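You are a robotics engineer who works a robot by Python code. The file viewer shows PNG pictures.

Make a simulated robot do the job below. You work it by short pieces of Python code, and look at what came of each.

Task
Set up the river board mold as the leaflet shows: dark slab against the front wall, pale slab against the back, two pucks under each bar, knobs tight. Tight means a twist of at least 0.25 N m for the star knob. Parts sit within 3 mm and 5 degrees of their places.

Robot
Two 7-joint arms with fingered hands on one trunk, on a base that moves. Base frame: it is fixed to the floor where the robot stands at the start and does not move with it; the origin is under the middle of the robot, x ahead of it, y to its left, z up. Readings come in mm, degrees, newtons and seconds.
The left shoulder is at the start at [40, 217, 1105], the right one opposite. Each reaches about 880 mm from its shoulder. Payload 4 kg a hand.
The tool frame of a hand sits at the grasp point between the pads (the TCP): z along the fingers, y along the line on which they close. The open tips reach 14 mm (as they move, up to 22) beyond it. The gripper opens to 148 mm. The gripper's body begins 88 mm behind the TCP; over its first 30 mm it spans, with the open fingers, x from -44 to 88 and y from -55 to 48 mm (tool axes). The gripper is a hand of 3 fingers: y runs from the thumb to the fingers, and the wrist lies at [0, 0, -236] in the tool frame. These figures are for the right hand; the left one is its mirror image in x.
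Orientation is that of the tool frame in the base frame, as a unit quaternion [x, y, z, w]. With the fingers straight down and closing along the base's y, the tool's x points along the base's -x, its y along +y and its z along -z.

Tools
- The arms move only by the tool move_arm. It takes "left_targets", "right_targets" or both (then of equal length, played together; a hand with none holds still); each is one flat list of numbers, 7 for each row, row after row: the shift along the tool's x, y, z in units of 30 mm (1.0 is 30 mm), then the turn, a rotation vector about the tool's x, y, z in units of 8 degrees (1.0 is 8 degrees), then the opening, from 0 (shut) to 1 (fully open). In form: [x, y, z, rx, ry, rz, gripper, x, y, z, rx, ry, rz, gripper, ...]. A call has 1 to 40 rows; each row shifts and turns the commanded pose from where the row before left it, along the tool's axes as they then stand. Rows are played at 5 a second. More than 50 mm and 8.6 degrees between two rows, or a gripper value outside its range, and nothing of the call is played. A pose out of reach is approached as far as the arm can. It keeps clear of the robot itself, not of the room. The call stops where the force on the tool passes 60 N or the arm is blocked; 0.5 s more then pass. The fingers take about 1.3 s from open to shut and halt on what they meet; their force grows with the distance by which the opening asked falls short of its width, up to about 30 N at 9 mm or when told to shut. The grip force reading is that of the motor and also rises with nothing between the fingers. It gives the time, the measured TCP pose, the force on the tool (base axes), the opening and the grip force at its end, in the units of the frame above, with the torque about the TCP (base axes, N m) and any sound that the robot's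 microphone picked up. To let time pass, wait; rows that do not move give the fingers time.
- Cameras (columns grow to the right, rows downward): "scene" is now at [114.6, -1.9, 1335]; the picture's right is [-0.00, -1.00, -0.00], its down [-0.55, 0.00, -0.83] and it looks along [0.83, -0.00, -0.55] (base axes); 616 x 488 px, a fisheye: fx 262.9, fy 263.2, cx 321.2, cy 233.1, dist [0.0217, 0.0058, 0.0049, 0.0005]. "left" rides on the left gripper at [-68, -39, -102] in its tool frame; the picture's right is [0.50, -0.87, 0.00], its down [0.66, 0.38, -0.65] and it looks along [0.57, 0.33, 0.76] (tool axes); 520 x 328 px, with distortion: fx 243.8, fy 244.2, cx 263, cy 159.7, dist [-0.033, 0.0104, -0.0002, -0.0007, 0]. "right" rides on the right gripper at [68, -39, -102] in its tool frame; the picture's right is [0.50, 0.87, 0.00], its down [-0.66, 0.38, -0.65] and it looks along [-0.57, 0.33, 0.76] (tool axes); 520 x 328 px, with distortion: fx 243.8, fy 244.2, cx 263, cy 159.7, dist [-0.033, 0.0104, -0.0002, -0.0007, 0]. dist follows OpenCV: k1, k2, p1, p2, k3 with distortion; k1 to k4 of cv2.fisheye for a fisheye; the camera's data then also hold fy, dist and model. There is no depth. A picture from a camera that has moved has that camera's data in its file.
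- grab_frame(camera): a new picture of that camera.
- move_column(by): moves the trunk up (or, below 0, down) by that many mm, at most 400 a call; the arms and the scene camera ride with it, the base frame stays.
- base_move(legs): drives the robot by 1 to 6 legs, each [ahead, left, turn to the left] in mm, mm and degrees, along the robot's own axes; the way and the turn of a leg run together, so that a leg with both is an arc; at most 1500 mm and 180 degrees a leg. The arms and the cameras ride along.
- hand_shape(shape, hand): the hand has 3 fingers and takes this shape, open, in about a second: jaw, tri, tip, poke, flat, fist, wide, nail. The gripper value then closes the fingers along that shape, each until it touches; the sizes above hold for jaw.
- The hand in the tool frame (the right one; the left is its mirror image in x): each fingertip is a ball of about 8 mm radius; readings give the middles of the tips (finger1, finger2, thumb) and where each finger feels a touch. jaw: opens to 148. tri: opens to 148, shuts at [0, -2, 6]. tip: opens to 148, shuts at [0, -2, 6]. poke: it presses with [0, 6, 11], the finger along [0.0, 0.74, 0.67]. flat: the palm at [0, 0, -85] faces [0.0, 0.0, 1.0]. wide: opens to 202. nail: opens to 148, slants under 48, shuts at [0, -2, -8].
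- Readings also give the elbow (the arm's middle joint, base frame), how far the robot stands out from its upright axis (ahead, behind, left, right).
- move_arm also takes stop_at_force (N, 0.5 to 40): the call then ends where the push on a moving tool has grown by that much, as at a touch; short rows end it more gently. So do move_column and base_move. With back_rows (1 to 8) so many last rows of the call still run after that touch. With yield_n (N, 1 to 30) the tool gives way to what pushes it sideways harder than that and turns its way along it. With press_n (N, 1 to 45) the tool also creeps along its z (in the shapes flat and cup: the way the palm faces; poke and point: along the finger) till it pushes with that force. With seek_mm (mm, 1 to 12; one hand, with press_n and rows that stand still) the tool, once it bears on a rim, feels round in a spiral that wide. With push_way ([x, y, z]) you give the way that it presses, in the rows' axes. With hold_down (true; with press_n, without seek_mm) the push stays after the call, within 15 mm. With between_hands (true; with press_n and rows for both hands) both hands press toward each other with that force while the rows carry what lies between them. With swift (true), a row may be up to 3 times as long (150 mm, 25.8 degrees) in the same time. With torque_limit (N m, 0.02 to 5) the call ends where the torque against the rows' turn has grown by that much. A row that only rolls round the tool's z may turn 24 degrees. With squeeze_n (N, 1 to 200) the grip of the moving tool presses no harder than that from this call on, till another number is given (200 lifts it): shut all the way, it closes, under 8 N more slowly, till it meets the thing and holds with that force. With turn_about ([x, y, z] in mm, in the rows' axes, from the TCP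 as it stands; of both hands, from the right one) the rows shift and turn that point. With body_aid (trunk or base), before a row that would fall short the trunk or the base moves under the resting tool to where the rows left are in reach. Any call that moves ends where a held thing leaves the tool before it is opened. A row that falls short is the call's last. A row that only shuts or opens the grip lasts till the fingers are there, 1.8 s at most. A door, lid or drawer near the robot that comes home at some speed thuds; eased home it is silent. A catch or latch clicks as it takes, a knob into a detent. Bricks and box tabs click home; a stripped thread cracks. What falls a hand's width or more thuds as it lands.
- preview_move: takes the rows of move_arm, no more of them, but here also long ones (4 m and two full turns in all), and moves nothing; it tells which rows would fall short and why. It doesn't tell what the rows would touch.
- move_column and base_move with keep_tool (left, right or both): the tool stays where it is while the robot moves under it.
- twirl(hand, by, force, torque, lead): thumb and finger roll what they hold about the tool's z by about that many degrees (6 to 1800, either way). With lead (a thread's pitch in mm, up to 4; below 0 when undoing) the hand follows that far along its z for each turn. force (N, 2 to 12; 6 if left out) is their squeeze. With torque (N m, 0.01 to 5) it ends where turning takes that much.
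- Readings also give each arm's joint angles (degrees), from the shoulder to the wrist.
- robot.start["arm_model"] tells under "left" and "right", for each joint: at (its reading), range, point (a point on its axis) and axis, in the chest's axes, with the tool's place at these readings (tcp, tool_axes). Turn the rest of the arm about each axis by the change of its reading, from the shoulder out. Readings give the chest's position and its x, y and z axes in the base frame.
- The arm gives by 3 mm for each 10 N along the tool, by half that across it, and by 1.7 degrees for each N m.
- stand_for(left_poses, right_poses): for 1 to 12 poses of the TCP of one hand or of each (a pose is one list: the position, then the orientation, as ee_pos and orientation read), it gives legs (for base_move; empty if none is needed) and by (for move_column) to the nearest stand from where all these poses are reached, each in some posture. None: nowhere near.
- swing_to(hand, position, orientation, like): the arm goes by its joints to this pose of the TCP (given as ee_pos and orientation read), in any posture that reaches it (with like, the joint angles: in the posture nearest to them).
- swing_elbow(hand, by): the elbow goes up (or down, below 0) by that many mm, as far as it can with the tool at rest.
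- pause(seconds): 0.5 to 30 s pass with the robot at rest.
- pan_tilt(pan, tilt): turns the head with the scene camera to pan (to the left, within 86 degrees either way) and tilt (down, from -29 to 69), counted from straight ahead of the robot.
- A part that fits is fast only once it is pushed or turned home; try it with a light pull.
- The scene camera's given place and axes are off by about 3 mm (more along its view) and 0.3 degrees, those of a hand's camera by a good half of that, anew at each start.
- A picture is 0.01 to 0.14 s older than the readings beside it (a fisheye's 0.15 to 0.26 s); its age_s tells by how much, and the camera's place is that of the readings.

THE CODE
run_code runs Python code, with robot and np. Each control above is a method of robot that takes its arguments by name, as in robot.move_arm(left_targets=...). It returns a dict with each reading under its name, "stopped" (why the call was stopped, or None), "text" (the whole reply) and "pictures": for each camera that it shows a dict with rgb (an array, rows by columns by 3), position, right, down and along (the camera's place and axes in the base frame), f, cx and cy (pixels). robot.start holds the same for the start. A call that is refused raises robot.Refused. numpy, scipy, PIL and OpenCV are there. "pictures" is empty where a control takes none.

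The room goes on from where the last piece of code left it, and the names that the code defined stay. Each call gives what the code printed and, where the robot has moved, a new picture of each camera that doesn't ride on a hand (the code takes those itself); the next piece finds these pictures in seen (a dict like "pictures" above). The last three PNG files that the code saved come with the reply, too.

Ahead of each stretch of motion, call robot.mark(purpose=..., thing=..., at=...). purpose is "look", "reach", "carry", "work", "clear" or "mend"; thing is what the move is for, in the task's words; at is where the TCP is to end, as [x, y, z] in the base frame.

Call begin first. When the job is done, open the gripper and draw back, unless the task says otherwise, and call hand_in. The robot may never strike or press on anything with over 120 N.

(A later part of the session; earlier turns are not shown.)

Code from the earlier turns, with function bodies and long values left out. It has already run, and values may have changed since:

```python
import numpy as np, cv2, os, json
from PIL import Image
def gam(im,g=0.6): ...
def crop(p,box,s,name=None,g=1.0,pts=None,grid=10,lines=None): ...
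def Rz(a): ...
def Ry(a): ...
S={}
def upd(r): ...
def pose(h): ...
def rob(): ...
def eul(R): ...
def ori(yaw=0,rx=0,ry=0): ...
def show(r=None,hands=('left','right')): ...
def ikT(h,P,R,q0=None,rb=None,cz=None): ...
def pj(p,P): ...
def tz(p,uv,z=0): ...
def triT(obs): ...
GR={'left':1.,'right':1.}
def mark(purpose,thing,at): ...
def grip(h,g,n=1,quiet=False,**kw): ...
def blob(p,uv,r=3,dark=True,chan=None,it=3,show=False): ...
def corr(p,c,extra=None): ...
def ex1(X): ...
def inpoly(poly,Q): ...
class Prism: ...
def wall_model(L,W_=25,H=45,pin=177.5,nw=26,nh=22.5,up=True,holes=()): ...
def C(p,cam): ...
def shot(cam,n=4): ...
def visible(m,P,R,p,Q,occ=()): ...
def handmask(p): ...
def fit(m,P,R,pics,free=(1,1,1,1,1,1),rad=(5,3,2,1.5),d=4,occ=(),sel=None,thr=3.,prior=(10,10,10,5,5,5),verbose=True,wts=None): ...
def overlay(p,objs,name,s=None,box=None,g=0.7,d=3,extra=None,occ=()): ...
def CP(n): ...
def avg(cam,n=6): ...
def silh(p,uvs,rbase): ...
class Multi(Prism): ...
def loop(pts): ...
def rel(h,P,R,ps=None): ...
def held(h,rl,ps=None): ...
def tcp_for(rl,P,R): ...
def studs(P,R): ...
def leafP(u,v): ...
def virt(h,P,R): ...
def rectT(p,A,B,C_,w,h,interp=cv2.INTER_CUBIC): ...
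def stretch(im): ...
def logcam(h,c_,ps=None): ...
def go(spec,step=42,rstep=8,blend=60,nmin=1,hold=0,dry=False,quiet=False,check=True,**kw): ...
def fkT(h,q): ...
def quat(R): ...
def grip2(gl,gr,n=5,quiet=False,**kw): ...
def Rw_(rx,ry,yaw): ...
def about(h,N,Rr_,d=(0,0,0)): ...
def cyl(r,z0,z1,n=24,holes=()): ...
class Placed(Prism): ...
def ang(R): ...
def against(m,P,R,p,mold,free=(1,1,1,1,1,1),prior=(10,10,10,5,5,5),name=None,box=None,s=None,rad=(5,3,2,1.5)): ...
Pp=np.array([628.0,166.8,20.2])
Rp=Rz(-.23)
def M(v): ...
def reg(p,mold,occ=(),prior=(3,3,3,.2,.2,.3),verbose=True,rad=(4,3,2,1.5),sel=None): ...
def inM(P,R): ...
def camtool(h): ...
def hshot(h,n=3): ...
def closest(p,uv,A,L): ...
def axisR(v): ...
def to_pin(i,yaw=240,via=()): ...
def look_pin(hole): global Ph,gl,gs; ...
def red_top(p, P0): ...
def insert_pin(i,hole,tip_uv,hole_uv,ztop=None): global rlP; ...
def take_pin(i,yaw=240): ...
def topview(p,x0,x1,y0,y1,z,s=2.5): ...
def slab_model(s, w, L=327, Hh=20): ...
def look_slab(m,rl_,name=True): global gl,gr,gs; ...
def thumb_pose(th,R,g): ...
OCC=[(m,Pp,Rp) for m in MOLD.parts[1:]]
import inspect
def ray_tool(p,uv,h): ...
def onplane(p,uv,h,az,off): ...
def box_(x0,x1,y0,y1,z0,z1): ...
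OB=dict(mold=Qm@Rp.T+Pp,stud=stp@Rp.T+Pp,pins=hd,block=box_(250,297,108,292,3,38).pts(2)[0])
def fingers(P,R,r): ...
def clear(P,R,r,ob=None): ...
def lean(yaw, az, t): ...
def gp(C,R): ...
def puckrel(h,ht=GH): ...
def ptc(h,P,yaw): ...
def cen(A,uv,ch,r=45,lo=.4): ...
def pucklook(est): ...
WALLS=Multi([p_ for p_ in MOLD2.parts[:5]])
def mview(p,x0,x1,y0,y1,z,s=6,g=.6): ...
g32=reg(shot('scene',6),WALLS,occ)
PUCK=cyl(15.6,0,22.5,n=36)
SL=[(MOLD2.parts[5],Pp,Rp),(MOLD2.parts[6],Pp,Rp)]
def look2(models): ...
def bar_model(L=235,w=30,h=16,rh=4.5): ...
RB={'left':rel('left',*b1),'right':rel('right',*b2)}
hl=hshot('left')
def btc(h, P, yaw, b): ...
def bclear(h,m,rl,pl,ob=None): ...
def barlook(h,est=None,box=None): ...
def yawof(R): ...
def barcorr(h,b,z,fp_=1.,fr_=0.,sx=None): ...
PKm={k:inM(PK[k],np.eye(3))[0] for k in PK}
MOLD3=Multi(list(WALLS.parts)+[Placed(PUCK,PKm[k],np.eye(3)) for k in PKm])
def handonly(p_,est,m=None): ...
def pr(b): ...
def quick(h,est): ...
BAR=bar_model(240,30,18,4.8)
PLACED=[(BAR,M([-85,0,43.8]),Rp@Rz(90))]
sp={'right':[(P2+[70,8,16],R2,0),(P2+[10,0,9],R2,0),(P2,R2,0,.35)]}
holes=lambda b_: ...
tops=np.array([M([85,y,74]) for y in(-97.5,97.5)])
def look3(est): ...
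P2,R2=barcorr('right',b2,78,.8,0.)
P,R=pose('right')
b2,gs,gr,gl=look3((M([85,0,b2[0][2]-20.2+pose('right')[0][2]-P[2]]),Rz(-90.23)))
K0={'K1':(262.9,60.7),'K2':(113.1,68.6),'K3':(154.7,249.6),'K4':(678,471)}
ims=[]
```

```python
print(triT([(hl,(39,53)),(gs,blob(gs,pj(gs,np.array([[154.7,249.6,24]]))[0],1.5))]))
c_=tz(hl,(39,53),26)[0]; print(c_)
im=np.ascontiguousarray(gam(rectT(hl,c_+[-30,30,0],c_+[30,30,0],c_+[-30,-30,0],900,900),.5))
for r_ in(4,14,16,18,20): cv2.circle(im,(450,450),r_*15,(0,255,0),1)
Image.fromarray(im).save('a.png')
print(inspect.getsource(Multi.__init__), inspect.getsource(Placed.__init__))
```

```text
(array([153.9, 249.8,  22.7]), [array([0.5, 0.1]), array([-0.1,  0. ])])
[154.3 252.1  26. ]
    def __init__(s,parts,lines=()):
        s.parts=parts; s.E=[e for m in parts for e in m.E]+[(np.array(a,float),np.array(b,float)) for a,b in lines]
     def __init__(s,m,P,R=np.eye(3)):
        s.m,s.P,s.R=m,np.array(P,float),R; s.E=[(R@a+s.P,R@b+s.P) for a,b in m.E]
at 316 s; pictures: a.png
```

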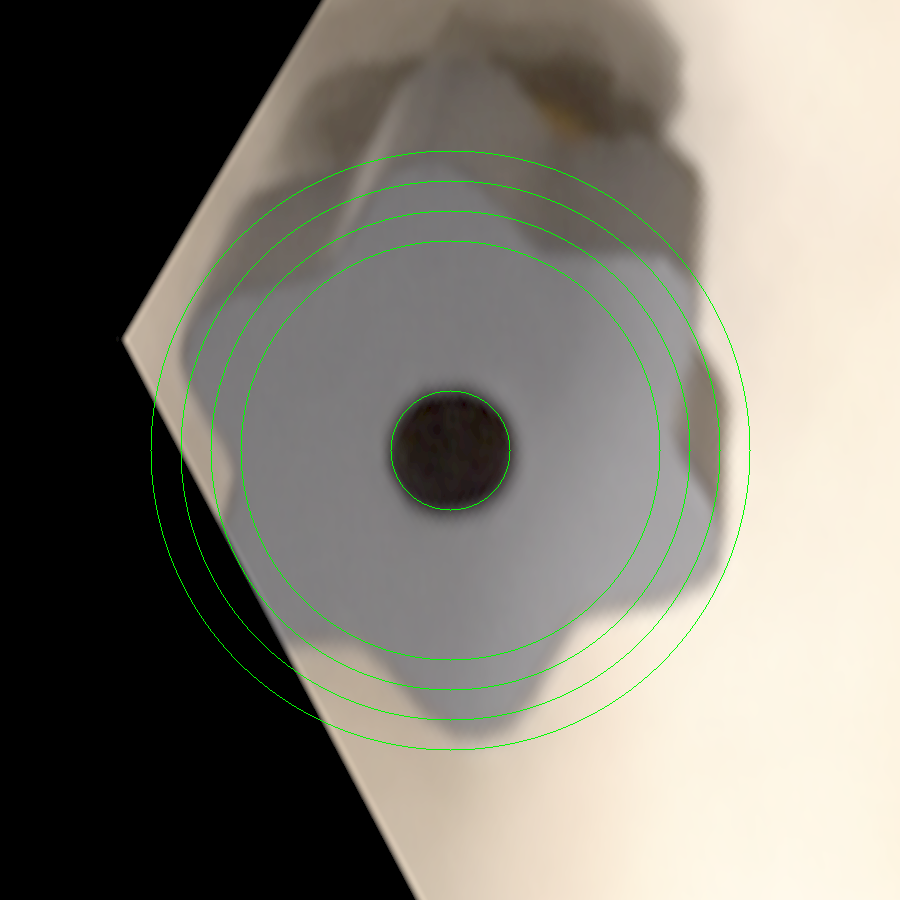

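```python
th=np.arange(72)*2*np.pi/72
def knob_model(H=21,hs=10,rp=19.6,rv=14.8,rh=9):
    rr=(rp+rv)/2+(rp-rv)/2*np.cos(6*th)
    return Multi([Prism(np.c_[np.cos(th),np.sin(th)]*rr[:,None],(0,1),H-hs,H,[(np.array([0,0,H]),4.2)]),cyl(rh,0,H-hs,n=20)])
KNOB=knob_model()
KN={'K1':(np.array([262.6,60.7,2.5]),30),'K2':(np.array([113.1,68.6,2.5]),0),'K3':(np.array([154.1,249.9,2.5]),35),'K4':(np.array([678,472,2.5]),40)}
KH=21.3
Gk=KN['K1'][0]+[0,0,KH]; print(clear(Gk,ori(210),33))
mark('clear','bars',[860,220,160])
grip('right',.42,1,quiet=True)
P,R=pose('right'); Pl,Rl=pose('left')
sp={'right':[(P+[0,0,25],R,.42,.5),(P+[15,5,70],ori(270),.4),(np.array([860,220,160]),ori(270),.34)],
    'left':[(np.array([400,110,145]),ori(238),.36),(Gk+[20,5,95],ori(212),.34),(Gk+[0,0,38],ori(210),.34)]}
pl=go(sp,dry=True,step=38)
cc={h:[min(clear(P,R,8+74*g).values()) for P,R,g in pl[h]] for h in pl}; print(cc)
assert min(cc['left'])>10
mark('reach','star knob',Gk)
go(sp,step=38)
hl=hshot('left'); gs=reg(shot('scene',6),MOLD3,list(OCC)+SL+PLACED,verbose=False)
k1=fit(KNOB,KN['K1'][0]+[0,0,1.5],Rz(30),[hl],free=(1,1,0,0,0,1),d=1.5,prior=(10,10,10,5,5,15))
overlay(hl,[(KNOB,*k1)],'a.png',box=(180,40,340,180),s=7)
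overlay(gs,PLACED+[(PUCK,M(PKm[k]),np.eye(3)) for k in PKm],'b.png',box=(180,190,410,335),s=5,d=6,occ=PLACED+[(WALLS,Pp,Rp)])
```

```text
{'mold': 85.1, 'stud': 206.2, 'pins': 85.1, 'block': 7.2, 'pucks': 198.7, 'leaf': 266.1, 'bar1': 195.0, 'bar2': 365.0}
10 rows: every row is in reach
left fingertips at the last pose, as now bent (base frame): [[874.0, -485.0, 915.0], [941.0, -484.0, 915.0], [906.0, -426.0, 916.0]]
right fingertips at the last pose, as now bent (base frame): [[1537.0, -593.0, 1013.0], [1504.0, -653.0, 1013.0], [1469.0, -595.0, 1013.0]]
{'right': [5.1, 8.1, 21.4, 40.5, 52.7, 57.0, 68.7, 79.8, 82.5, 84.2], 'left': [50.4, 54.3, 70.0, 67.4, 67.7, 69.3, 74.0, 60.3, 31.2, 19.3]}
stopped: None t 320.0
  > left joints allow a turn about the tool's z of [210.0, -130.0]
  > right joints allow a turn about the tool's z of [260.0, -110.0]
right T [859.2 222.2 159.9] rx,ry,yaw [ -0.1  -0.1 -89.8] F [-0.3  0.4 -0.1] M [0.0, 0.04, -0.04] open 50.5 grip 0.0
   q [107.0, 35.6, -101.8, 102.2, -109.2, 103.1, -57.4] elbow [1097.1   74.3  416.4] tips [[28.5, 16.9, 7.0], [-28.3, 17.3, 5.7], [0.1, -33.0, 6.5]]
left T [263.3  61.   61. ] rx,ry,yaw [   0.    0. -150.] F [-0.8  0.5  0.4] M [-0.02, 0.01, 0.02] open 51.2 grip 0.1
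   q [85.6, 86.1, -91.0, 124.9, -125.9, 103.4, 36.4] elbow [ 114.9 -180.5  324.5] tips [[-29.2, 17.5, 6.2], [29.7, 16.8, 6.0], [0.3, -33.5, 5.8]]
fit [260.8  60.4   4. ] rx,ry,yaw [0.0, 0.0, 32.06] n [107] med 0.29 sd [0.09, 0.09, 0.0, 0.0, 0.0, 0.51]
at 320 s; pictures: scene, a.png, b.png
```

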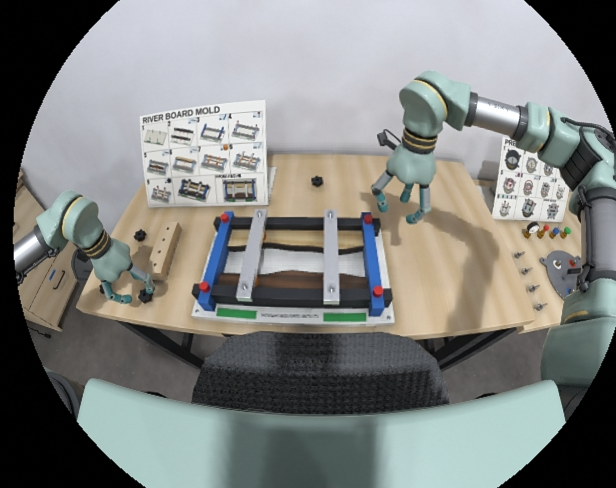

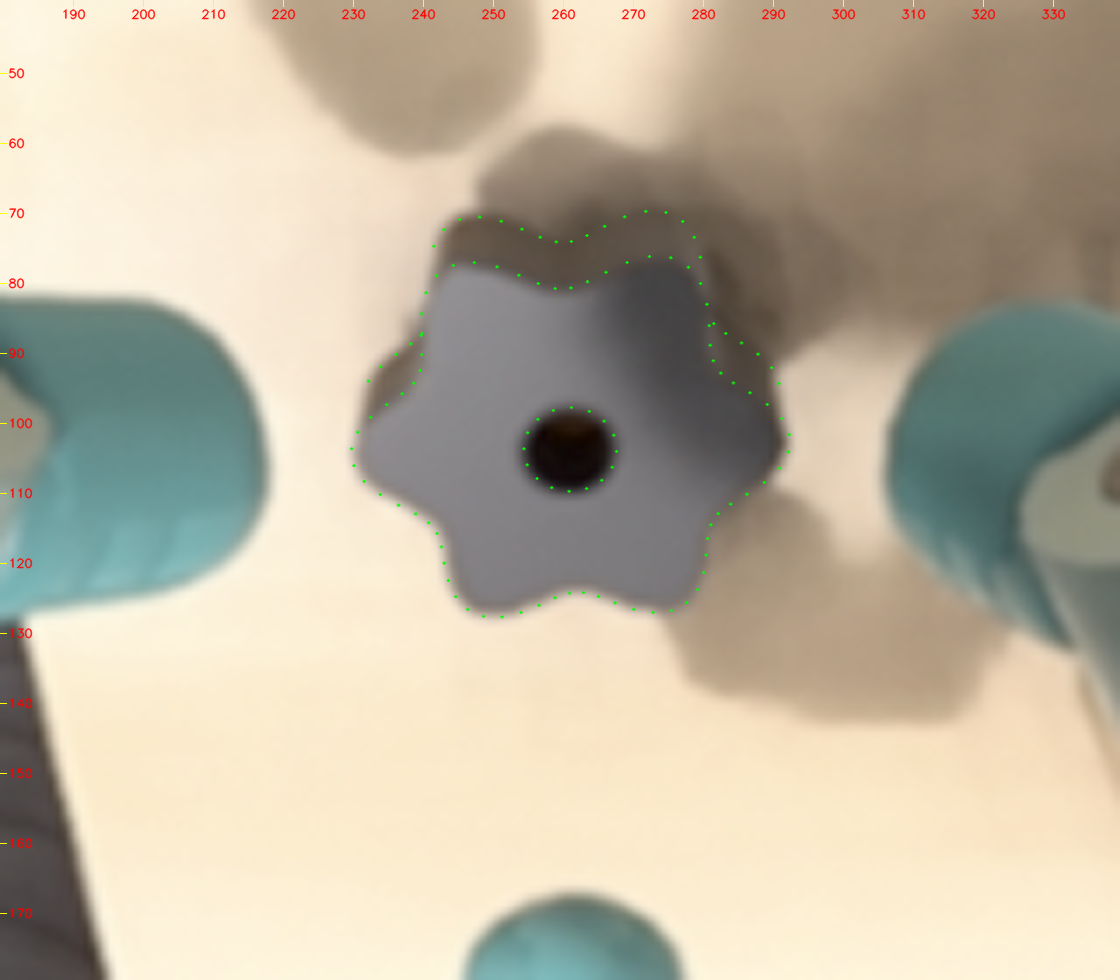

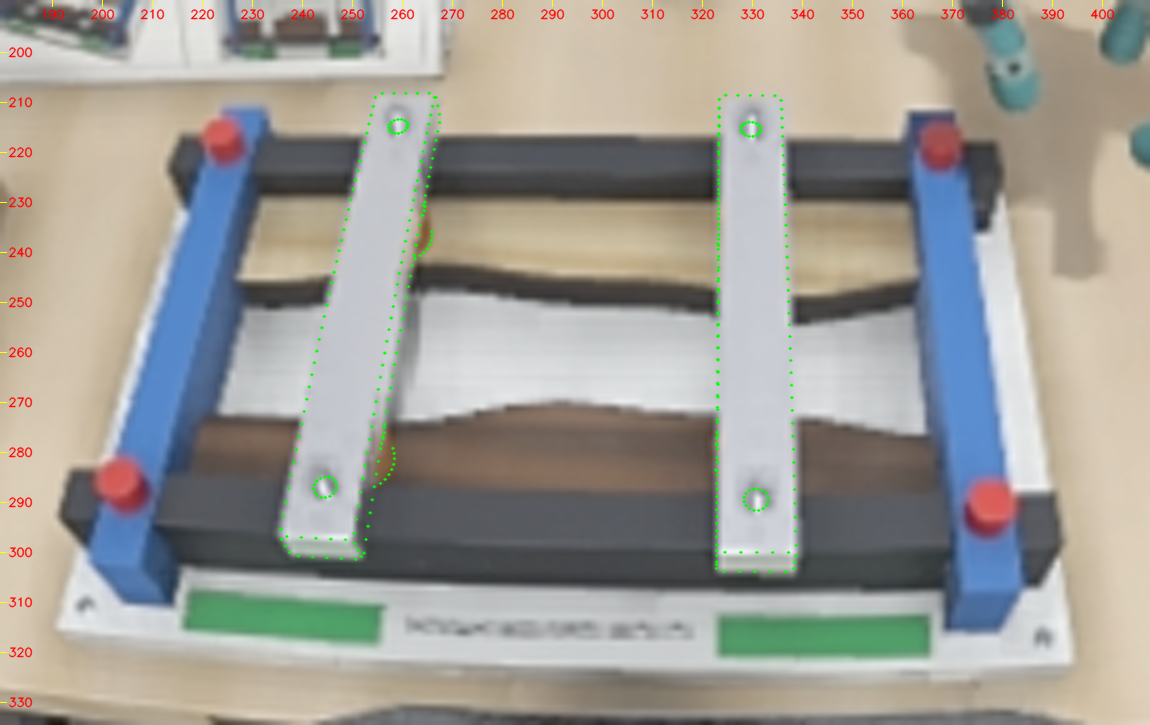

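```python
def take_knob(h,xy,yaw,z=23.6):
    P,R=pose(h); go({h:[(np.array([*xy,z]),ori(yaw),.34,.5)]},quiet=True)
    grip(h,0,2,squeeze_n=14)
    p_=hshot(h); P,R=pose(h)
    k=fit(KNOB,P+[0,0,-20],Rz(yaw),[p_],d=1.5,prior=(10,10,3,3,3,10)); rl=rel(h,*k); print('in hand',rl[0],np.degrees(rl[1][:2,2]).round(1),'tips centre',puckrel(h))
    overlay(p_,[(KNOB,*k)],'a.png',box=(190,70,330,200),s=6)
    return rl
RK=take_knob('left',(261.9,60.5),212)
```

```text
stopped: None t 322.8
  > left_mean force [0.19, -0.06, 0.27]
  > left_touch [[-15.6, 8.1, 6.2], [13.7, 7.8, 5.1], [-0.8, -17.3, 6.1]]
  > right_mean force [0.12, -0.18, -0.17]
  > left joints allow a turn about the tool's z of [210.0, -130.0]
left T [263.4  61.6  26.3] rx,ry,yaw [   0.1   -0.1 -148.4] F [ 0.7  0.6 -0.1] M [0.02, -0.03, 0.02] open 30.1 grip 10.1
   q [80.6, 85.4, -93.1, 123.8, -126.7, 95.7, 41.8] elbow [ 113.7 -172.6  317.1] tips [[-20.0, 10.9, 6.2], [18.2, 10.9, 4.7], [-0.4, -22.9, 6.0]]
fit [257.9  61.7   7.7] rx,ry,yaw [0.87, 4.39, -148.22] n [55] med 0.24 sd [1.12, 0.34, 0.97, 1.25, 1.46, 1.0]
in hand [-4.7 -3.  18.6] [3.4 3. ] tips centre (array([-0.9, -0.6]), np.float64(22.298505869853035))
at 323 s; pictures: scene, a.png
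```

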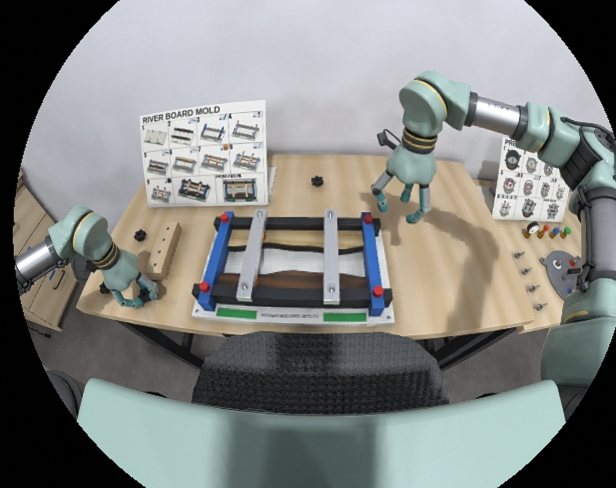

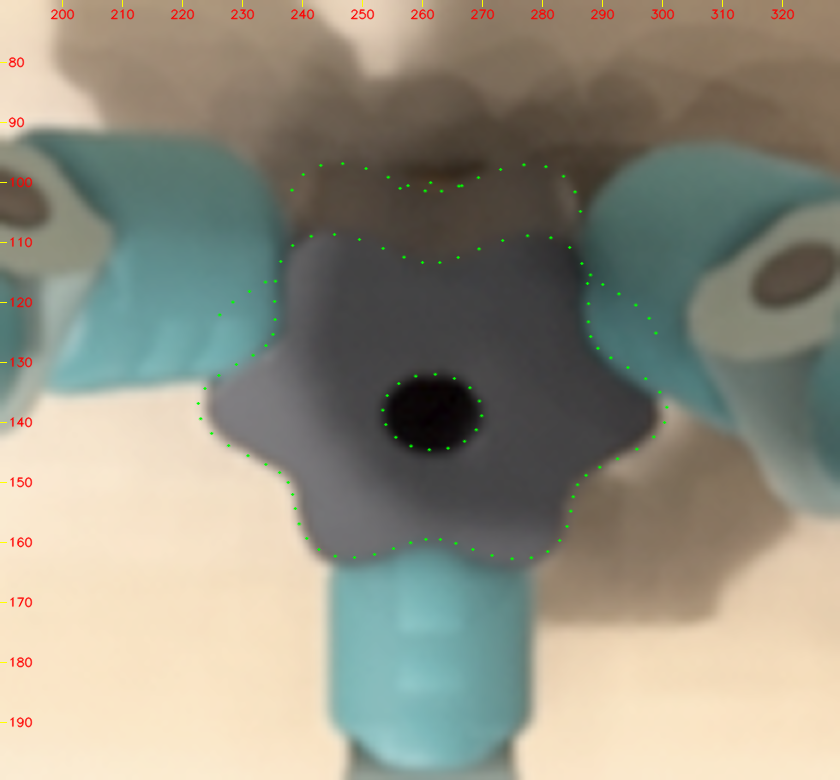

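```python
ST={'FL':M([-85,-97.5,74]),'BL':M([-85,97.5,74]),'FR':M([85,-97.5,74]),'BR':M([85,97.5,74])}
MOLD4=Multi(list(WALLS.parts)+[Placed(BAR,[sx,0,43.5],Rz(90)) for sx in(-85,85)])
OC4=list(OCC)+SL+[(PUCK,M(PKm[k]),np.eye(3)) for k in PKm]
P,R=pose('left'); Hk=ST['FL']+[0,0,34]
sp={'left':[(P+[0,0,45],R,0),(P+[35,0,112],ori(222),0),(Hk+[-45,0,12],ori(262),0),(Hk,ori(270),0,.5)]}
pl=go(sp,dry=True,step=36); print([min(clear(P_,R_,23).values()) for P_,R_,g in pl['left']])
mark('carry','star knob',Hk-[0,0,14])
go(sp,step=36)
def knoblook(h,s,yaw):
    P,R=pose(h); est=(P+R@[0,0,22.5],Rz(yaw)); oc=OC4+[(KNOB,*est)]
    gs=reg(shot('scene',6),MOLD4,oc); p_=hshot(h); gh=reg(p_,MOLD4,oc,prior=(2,2,2,.1,.1,.1))
    k=fit(KNOB,*est,[gh,gs],d=1.5,free=(1,1,1,0,0,1),prior=(10,10,10,3,3,10)); print('knob-stud',k[0]-ST[s],'tcp-stud',P-ST[s])
    overlay(gh,[(KNOB,*k)],'a.png',box=(190,30,330,180),s=6,extra=np.array([ST[s],ST[s]-[0,0,12.5]]))
    overlay(gs,[(KNOB,*k)],'b.png',extra=np.array([ST[s]]))
    return k,gh,gs
k,gh,gs=knoblook('left','FL',270)
```

```text
13 rows: every row is in reach
left fingertips at the last pose, as now bent (base frame): [[1153.0, -616.0, 980.0], [1172.0, -582.0, 981.0], [1133.0, -582.0, 980.0]]
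[15.5, 34.3, 61.2, 84.1, 83.8, 67.5, 63.2, 63.4, 56.1, 36.4, 27.6, 22.7, 22.6]
stopped: None t 326.6
  > left_touch [[-15.9, 7.2, 6.1], [15.6, 8.1, 6.0], [0.2, -17.0, 5.7]]
  > left joints allow a turn about the tool's z of [330.0, -50.0]
left T [542.9  72.  127.6] rx,ry,yaw [ -0.2  -0.  -90.1] F [ 1.2 -0.8  0.1] M [0.01, 0.0, 0.0] open 29.1 grip 9.9
   q [85.7, 39.4, -75.7, 136.0, -127.9, 125.0, 142.7] elbow [266.3  69.  314.6] tips [[-18.8, 11.7, 6.8], [19.1, 10.6, 5.7], [-0.4, -22.9, 6.0]]
fit [628.  166.7  20.7] rx,ry,yaw [0.63, 0.34, -0.12] n [1215] med 0.22 sd [0.08, 0.17, 0.24, 0.1, 0.08, 0.04]
fit [629.  166.2  21.4] rx,ry,yaw [0.18, -0.26, -0.49] n [974] med 0.32 sd [0.05, 0.06, 0.07, 0.04, 0.03, 0.02]
fit [541.9  71.4 105.1] rx,ry,yaw [0.0, 0.0, -89.3] n [67, 35] med 0.2 sd [0.14, 0.21, 0.33, 0.0, 0.0, 0.45]
knob-stud [-0.7  1.7 10.9] tcp-stud [ 0.3  2.4 33.4]
at 327 s; pictures: scene, a.png, b.png
```

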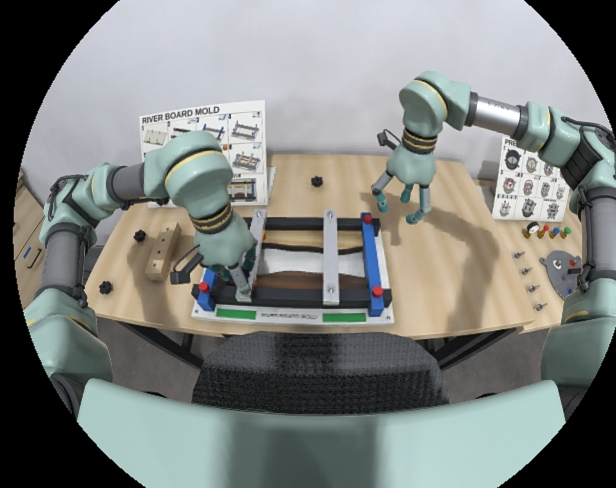

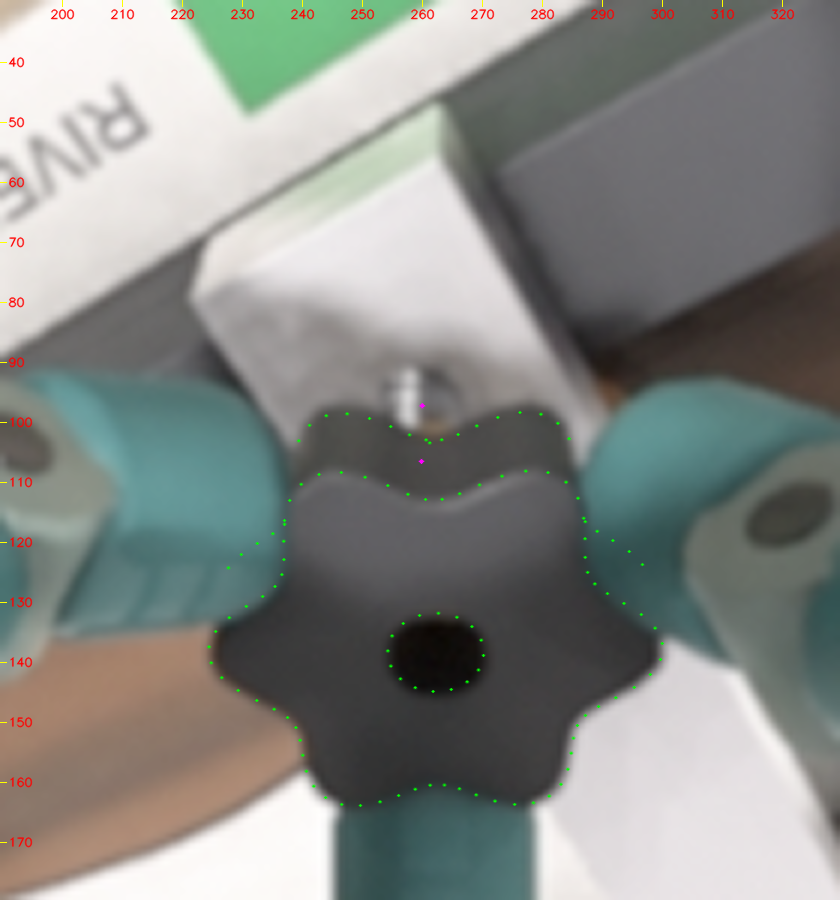

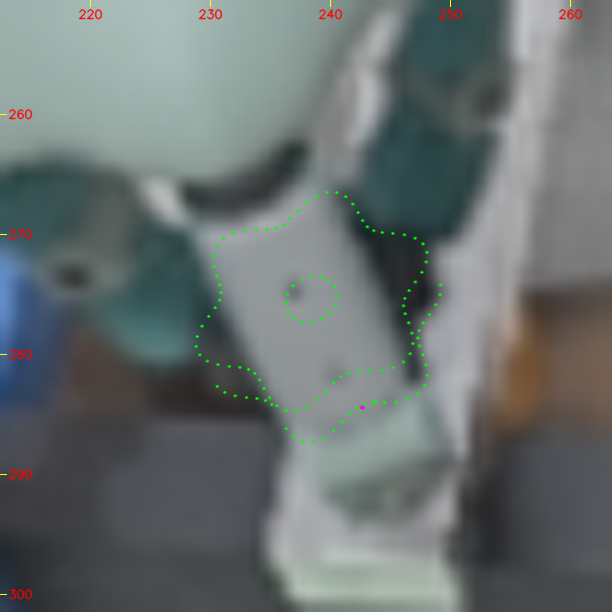

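```python
P,R=pose('left'); PH=P.copy()
r=go({'left':[(P+[.6,-2,-5],R,0,.2),(P+[.6,-2,-19],R,0,.1)]},stop_at_force=3.5,blend=0)
print(pose('left')[0]-P)
k,gh,gs=knoblook('left','FL',270)
```

```text
stopped: stopped in row 4 (left hand): the force on the tool changed by as much as was asked; the commanded pose now lies on the row's line, as far along as the tool got t 327.9
  > left_touch [[-15.1, 7.6, 5.3], [13.5, 7.6, 4.8], [0.6, -16.8, 5.9]]
  > left joints allow a turn about the tool's z of [330.0, -50.0]
  > stopped in row 4 (left hand) the force on the tool changed by as much as was asked; the commanded pose now lies on the row's line, as far along as the tool got
left T [544.3  68.8 119.3] rx,ry,yaw [ -0.2  -0.  -90.1] F [-0.4  0.3  1.8] M [0.02, 0.03, 0.0] open 28.7 grip 10.8
   q [84.5, 39.3, -76.3, 136.8, -129.1, 124.5, 143.7] elbow [266.7  72.1 305.5] tips [[-18.8, 11.7, 6.8], [19.4, 11.5, 4.9], [-0.3, -22.1, 6.6]]
[ 1.4 -3.2 -8.3]
fit [628.  167.1  20.5] rx,ry,yaw [0.53, 0.33, -0.13] n [1229] med 0.23 sd [0.08, 0.18, 0.25, 0.1, 0.08, 0.04]
fit [629.2 166.4  21.8] rx,ry,yaw [0.15, -0.29, -0.47] n [979] med 0.31 sd [0.05, 0.05, 0.07, 0.04, 0.03, 0.03]
fit [543.2  67.5  97.1] rx,ry,yaw [0.0, 0.0, -89.9] n [66, 35] med 0.18 sd [0.13, 0.21, 0.32, 0.0, 0.0, 0.43]
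knob-stud [ 0.6 -2.1  2.9] tcp-stud [ 1.7 -0.8 25.1]
at 328 s; pictures: scene, a.png, b.png
```

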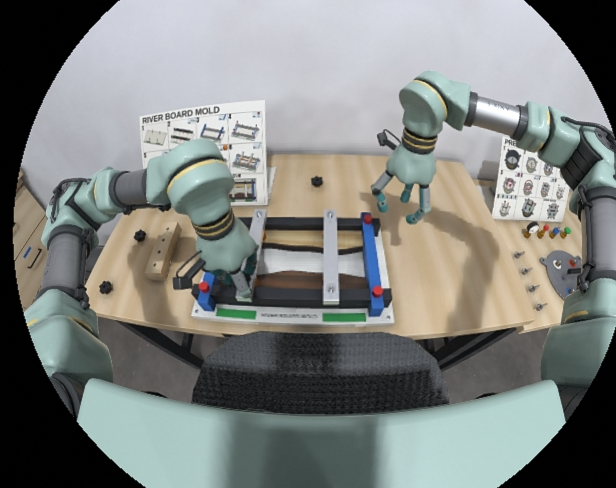

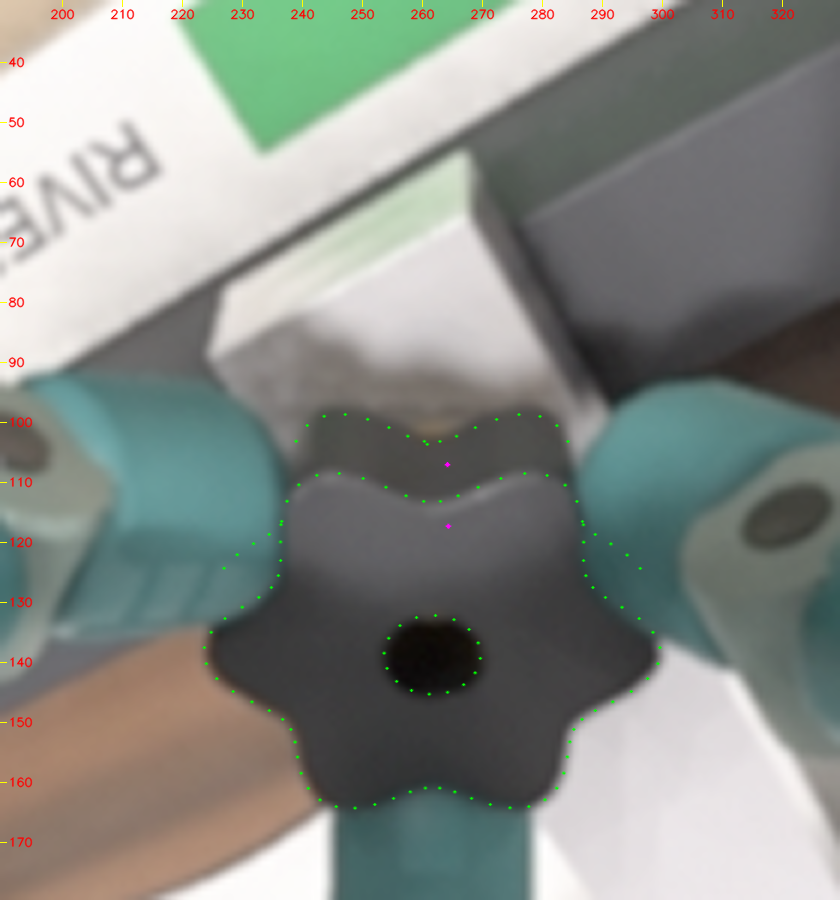

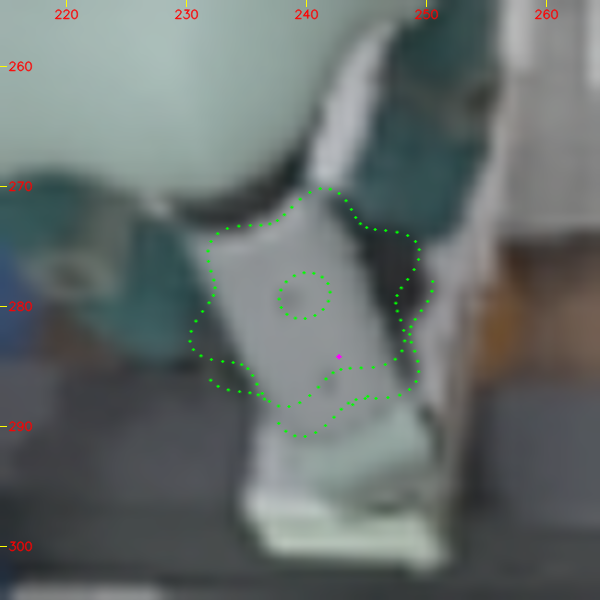

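```python
P,R=pose('left'); PT0=P.copy()
mark('work','star knob',P-[0,0,3])
r=go({'left':[(P+[-1.2,1.2,0],R,0,.02)]},press_n=3.5,blend=0,hold=3)
print(pose('left')[0]-P)
k,gh,gs=knoblook('left','FL',270)
```

```text
stopped: None t 329.7
  > left_mean force [1.35, -0.14, 0.08]
  > left_touch [[-15.8, 8.2, 5.7], [14.1, 8.8, 6.6], [0.6, -16.7, 6.1]]
  > right_mean force [-0.19, 0.12, 0.1]
  > left joints allow a turn about the tool's z of [330.0, -60.0]
left T [543.   70.2 115.5] rx,ry,yaw [ -0.1  -0.1 -90.1] F [ 1.4 -0.1  0.2] M [-0.03, -0.01, -0.04] open 29.4 grip 9.5
   q [84.1, 39.6, -76.6, 136.7, -129.5, 124.2, 143.4] elbow [267.1  69.6 304.5] tips [[-18.8, 11.7, 6.8], [19.4, 11.5, 4.9], [-0.3, -22.1, 6.6]]
[-1.4  1.4 -3.8]
fit [628.  166.8  20.5] rx,ry,yaw [0.66, 0.35, -0.09] n [1222] med 0.22 sd [0.08, 0.17, 0.24, 0.1, 0.08, 0.04]
fit [628.8 166.9  21.3] rx,ry,yaw [0.24, -0.32, -0.52] n [943] med 0.33 sd [0.05, 0.06, 0.07, 0.04, 0.03, 0.03]
fit [542.4  68.6  94. ] rx,ry,yaw [0.0, 0.0, -90.06] n [66, 27] med 0.25 sd [0.16, 0.24, 0.38, 0.0, 0.0, 0.46]
knob-stud [-0.2 -1.1 -0.2] tcp-stud [ 0.3  0.6 21.3]
at 330 s; pictures: scene, a.png, b.png
```

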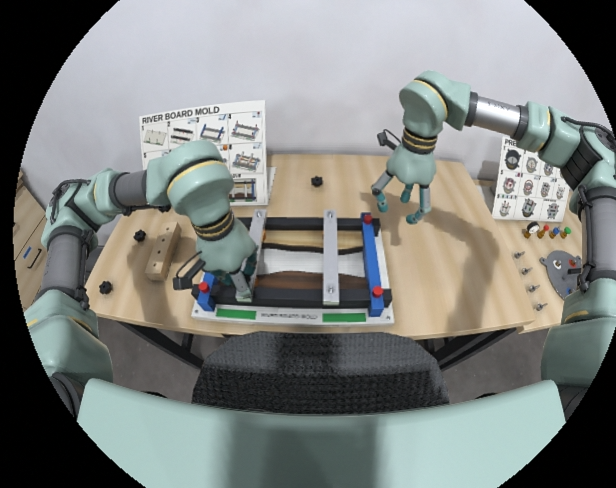

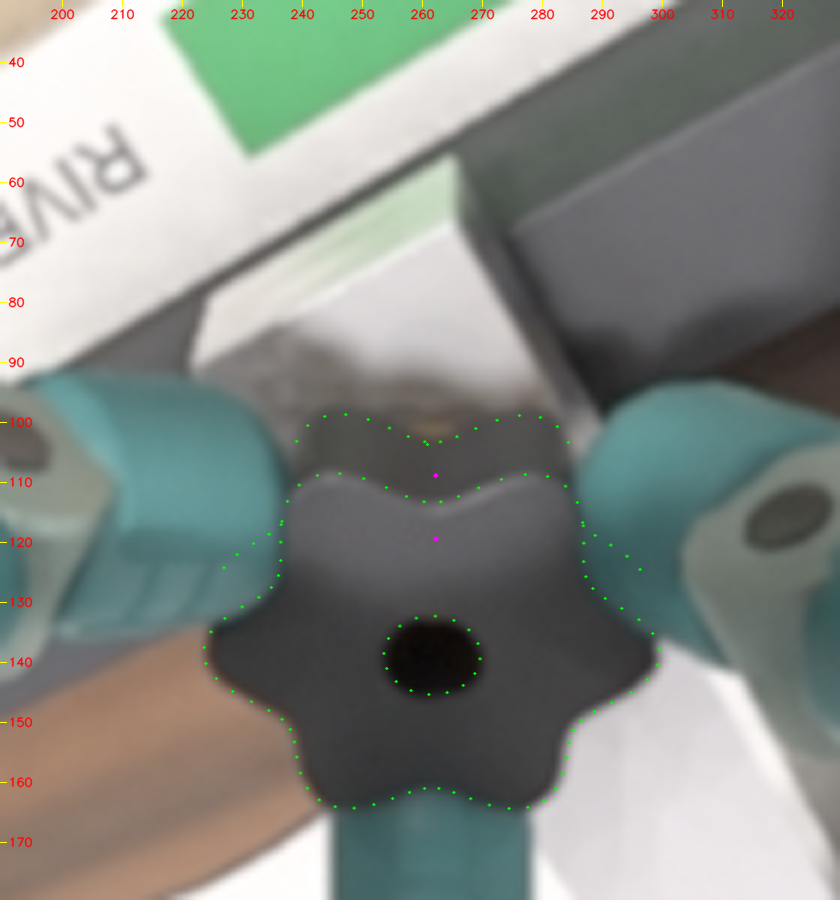

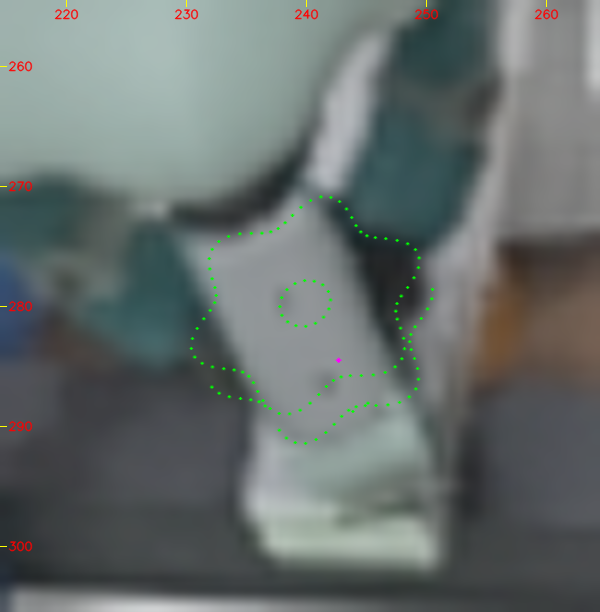

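```python
P,R=pose('left')
rows=[]
for a_ in(8,16,22,22,22,22,22,22,16,8): rows+=[0,0,0,0,0,a_/8,0]
print(robot.preview_move(left_targets=rows)['text'][:200])
r=upd(robot.move_arm(left_targets=rows,press_n=3.5,torque_limit=.2)); show(r,['left'])
print(pose('left')[0]-P)
k,gh,gs=knoblook('left','FL',90)
```

```text
every row is in reach
left fingertips at the last pose, as now bent (base frame): [[1152.0, -571.0, 968.0], [1133.0, -605.0, 969.0], [1172.0, -604.0, 968.0]]
stopped: None t 332.4
  > left_touch [[-15.4, 8.7, 4.7], [15.1, 7.9, 5.5], [0.2, -18.4, 6.2]]
  > left joints allow a turn about the tool's z of [150.0, -240.0]
left T [543.2  69.7 108.2] rx,ry,yaw [ 0.1 -0.2 90.2] F [3.2 2.2 2.5] M [0.03, -0.04, 0.04] open 30.2 grip 13.9
   q [103.1, 40.0, -101.4, 137.1, -115.0, 96.5, -23.7] elbow [265.   60.4 389.8] tips [[-18.6, 11.0, 5.5], [19.3, 9.6, 5.2], [-0.3, -22.1, 6.6]]
[ 0.3 -0.5 -7.3]
fit [628.1 167.   20.3] rx,ry,yaw [0.72, 0.39, -0.09] n [1142] med 0.23 sd [0.08, 0.19, 0.26, 0.11, 0.08, 0.05]
fit [629.4 166.6  20.2] rx,ry,yaw [0.77, 0.18, -0.59] n [166] med 0.2 sd [0.22, 0.35, 0.63, 0.11, 0.16, 0.08]
fit [543.   70.7  86.9] rx,ry,yaw [0.0, 0.0, 90.63] n [48, 32] med 0.28 sd [0.19, 0.31, 0.4, 0.0, 0.0, 0.6]
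knob-stud [ 0.4  1.  -7.3] tcp-stud [ 0.6  0.1 14. ]
at 332 s; pictures: scene, a.png, b.png
```

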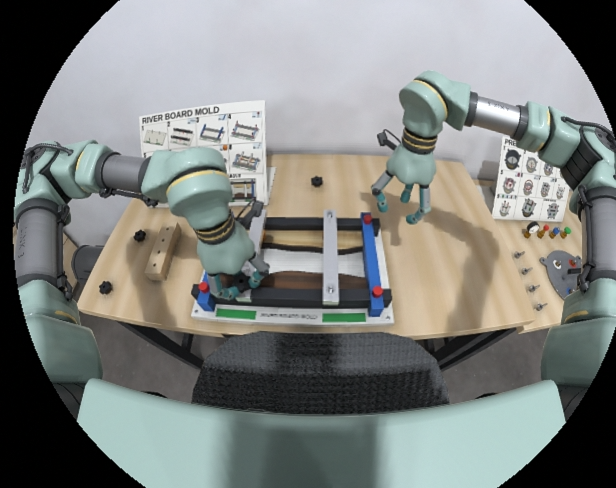

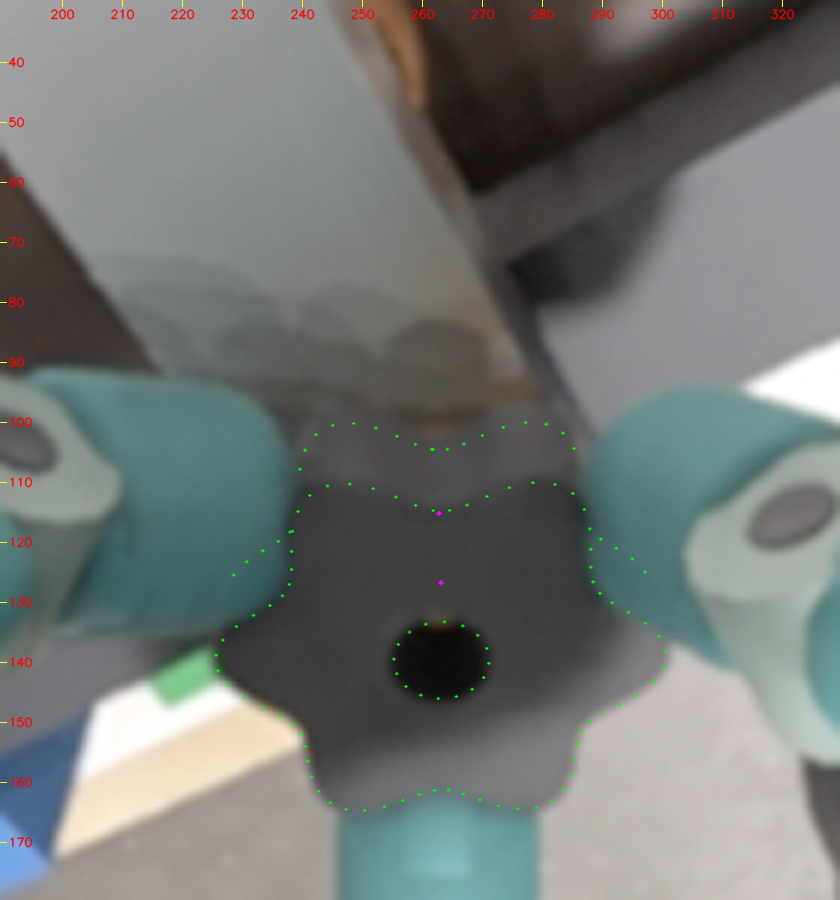

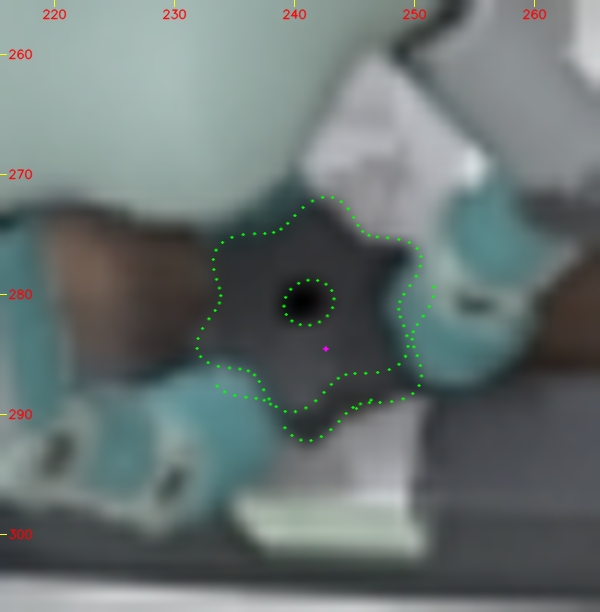

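```python
gsA=gs; P,R=pose('left')
r=upd(robot.twirl(hand='left',by=360,lead=1.25,torque=.06,force=6)); print(r['text'][:900]); GR['left']=S['left_opening']/148
print(pose('left')[0]-P)
k,gh,gs=knoblook('left','FL',90)
def ends(g_,name='c.png',ref=None):
    ims=[]
    for q in ([ref] if ref is not None else [])+[g_]:
        ims.append(np.hstack([rectT(q,M([sx-30,135,61.5]),M([sx+30,135,61.5]),M([sx-30,75,61.5]),360,360) for sx in(-85,85)]))
    Image.fromarray(np.vstack(ims)).save(name)
ends(gs,ref=gsA)
```

```text
t: 359.6
left_ee_pos: [1153.4, -592.3, 966.0]
left_orientation: [-0.507, 0.862, 0.002, 0.001]
left_wrist_force: [-0.6, 1.3, 0.4]
left_mean force: [0.06, 0.22, -0.42]
left_moment: [0.03, 0.02, 0.01]
left_opening: 40.1
left_grip_force: 0.1
left_shape: tip
left_fingertips: [[-23.5, 14.1, 6.3], [24.3, 14.3, 5.6], [0.3, -29.0, 6.1]]
left_joint angles: [99.3, 40.1, -97.0, 137.0, -117.8, 101.5, -25.3]
left_elbow: [906.1, -467.3, 1231.2]
right_ee_pos: [1503.7, -614.0, 1018.2]
right_orientation: [0.861, 0.508, 0.0, 0.001]
right_wrist_force: [-0.1, -0.3, -0.3]
right_mean force: [-0.03, 0.0, 0.09]
right_moment: [0.01, 0.0, 0.0]
right_opening: 50.5
right_grip_force: 0.1
right_shape: tip
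right_fingertips: [[28.5, 16.9, 7.0], [-28.3, 17.3, 5.7], [0.1, -33.0, 6.5]]
right_joint angles: [107.4, 35.5, -102.2, 102.5, -109.0, 102.7, -57.0]
right_elbow: [1638.3, -859.5, 1274.8]
trunk travel left (down, up): 
[-0.8  1.  -0.7]
fit [628.1 167.   20.3] rx,ry,yaw [0.69, 0.33, -0.13] n [1103] med 0.21 sd [0.08, 0.18, 0.27, 0.11, 0.09, 0.05]
fit [627.9 166.7  19.3] rx,ry,yaw [0.64, 0.62, -0.66] n [176] med 0.25 sd [0.2, 0.3, 0.55, 0.15, 0.15, 0.11]
fit [542.8  70.6  85.5] rx,ry,yaw [0.0, 0.0, 92.03] n [77, 55] med 0.34 sd [0.15, 0.21, 0.28, 0.0, 0.0, 0.64]
knob-stud [ 0.2  0.9 -8.7] tcp-stud [-0.2  1.1 13.3]
at 360 s; pictures: scene, a.png, b.png, c.png
```

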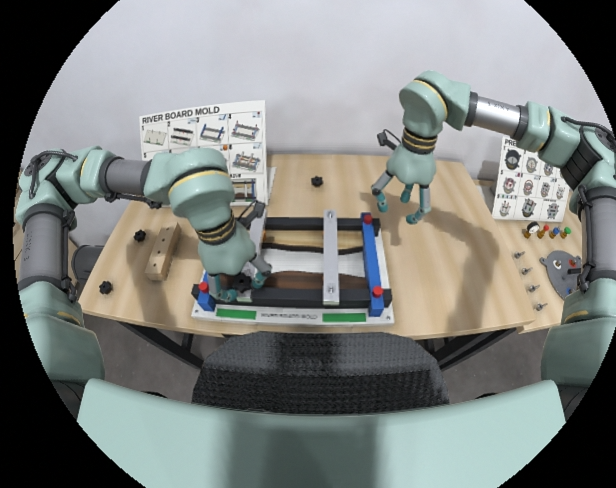

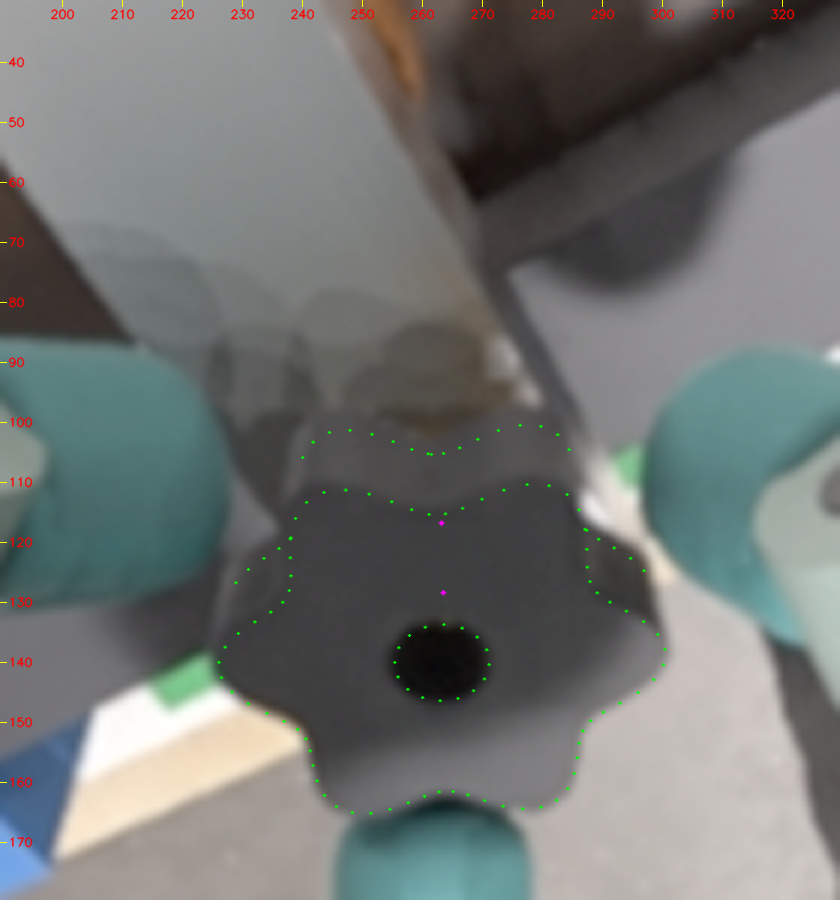

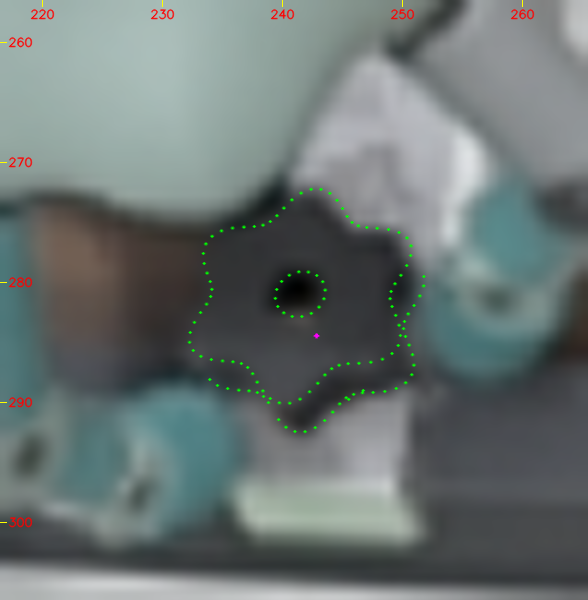

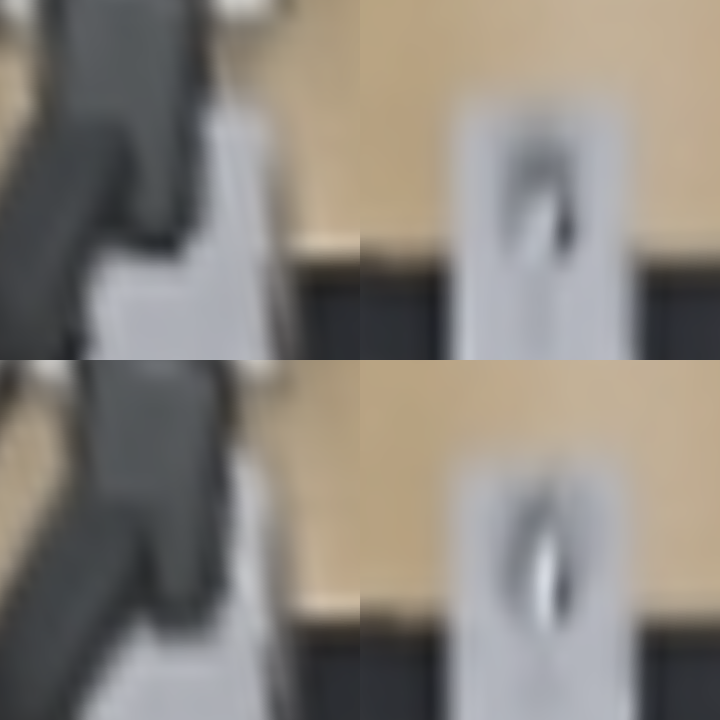

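```python
print({k_:v_ for k_,v_ in r.items() if not(k_.startswith('left_') or k_.startswith('right_') or k_ in('text','pictures'))})
def prof(tot,mx=23.):
    n=max(2,int(np.ceil(abs(tot)/mx))+2); w=np.ones(n); w[0]=w[-1]=.35
    if n>4: w[1]=w[-2]=.75
    while abs(tot)*w.max()/w.sum()>mx: w=np.insert(w,2,1.)
    return tot*w/w.sum()
def stroke(h,deg,lim=.06,mx=20.,lead=1.25,**kw):
    rows=[]
    for a_ in prof(deg,mx): rows+=[0,0,lead*a_/360/30,0,0,a_/8,0]
    y0=eul(pose(h)[1])[2]
    r=upd(robot.move_arm(**{h+'_targets':rows},torque_limit=lim,**kw)); GR[h]=0; show(r,[h]); print('turned',round((y0-eul(pose(h)[1])[2])%360,1))
    return r
def back(h,deg,g=.33):
    rows=[0,0,0,0,0,0,g]
    for a_ in prof(-deg,23.5): rows+=[0,0,0,0,0,a_/8,g]
    r=upd(robot.move_arm(**{h+'_targets':rows})); GR[h]=g; return r
gsR=reg(shot('scene',6),MOLD4,OC4,verbose=False)
grip('left',0,1,squeeze_n=14,quiet=True)
r=stroke('left',120)
gs=reg(shot('scene',8),MOLD4,OC4,verbose=False); ends(gs,ref=reg(g32,WALLS,verbose=False) if 0 else gsR)
```

```text
{'stopped': None, 't': 359.6, 'trunk travel left (down, up)': [-357.0, 149.0], 'robot x, y, heading': [1121.2, -963.8, 61.2], 'stands out': [586.0, 276.0, 495.0, 475.0], 'chest position': [1122.7, -959.1, 1185.7], 'chest axes': [[0.4836, 0.8753, -0.0045], [-0.8753, 0.4836, 0.0], [0.0021, 0.0039, 1.0]], 'head pan, tilt': [0.1, 50.1], 'fingers rolled': 360.0, 'strokes': 4}
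stopped: None t 362.9
  > left_touch [[-15.4, 8.6, 5.7], [14.2, 8.6, 6.3], [0.3, -17.4, 4.6]]
  > left joints allow a turn about the tool's z of [30.0, -360.0]
left T [543.5  71.3 106.7] rx,ry,yaw [ -0.   -0.1 -29.7] F [2.3 0.6 0.3] M [0.02, -0.02, 0.03] open 29.9 grip 14.2
   q [110.0, 38.2, -110.6, 136.8, -110.4, 87.1, -140.3] elbow [271.2  59.8 420.2] tips [[-18.5, 11.3, 5.9], [19.1, 11.5, 5.6], [0.4, -21.9, 5.0]]
turned 119.7
at 363 s; pictures: scene, c.png
```

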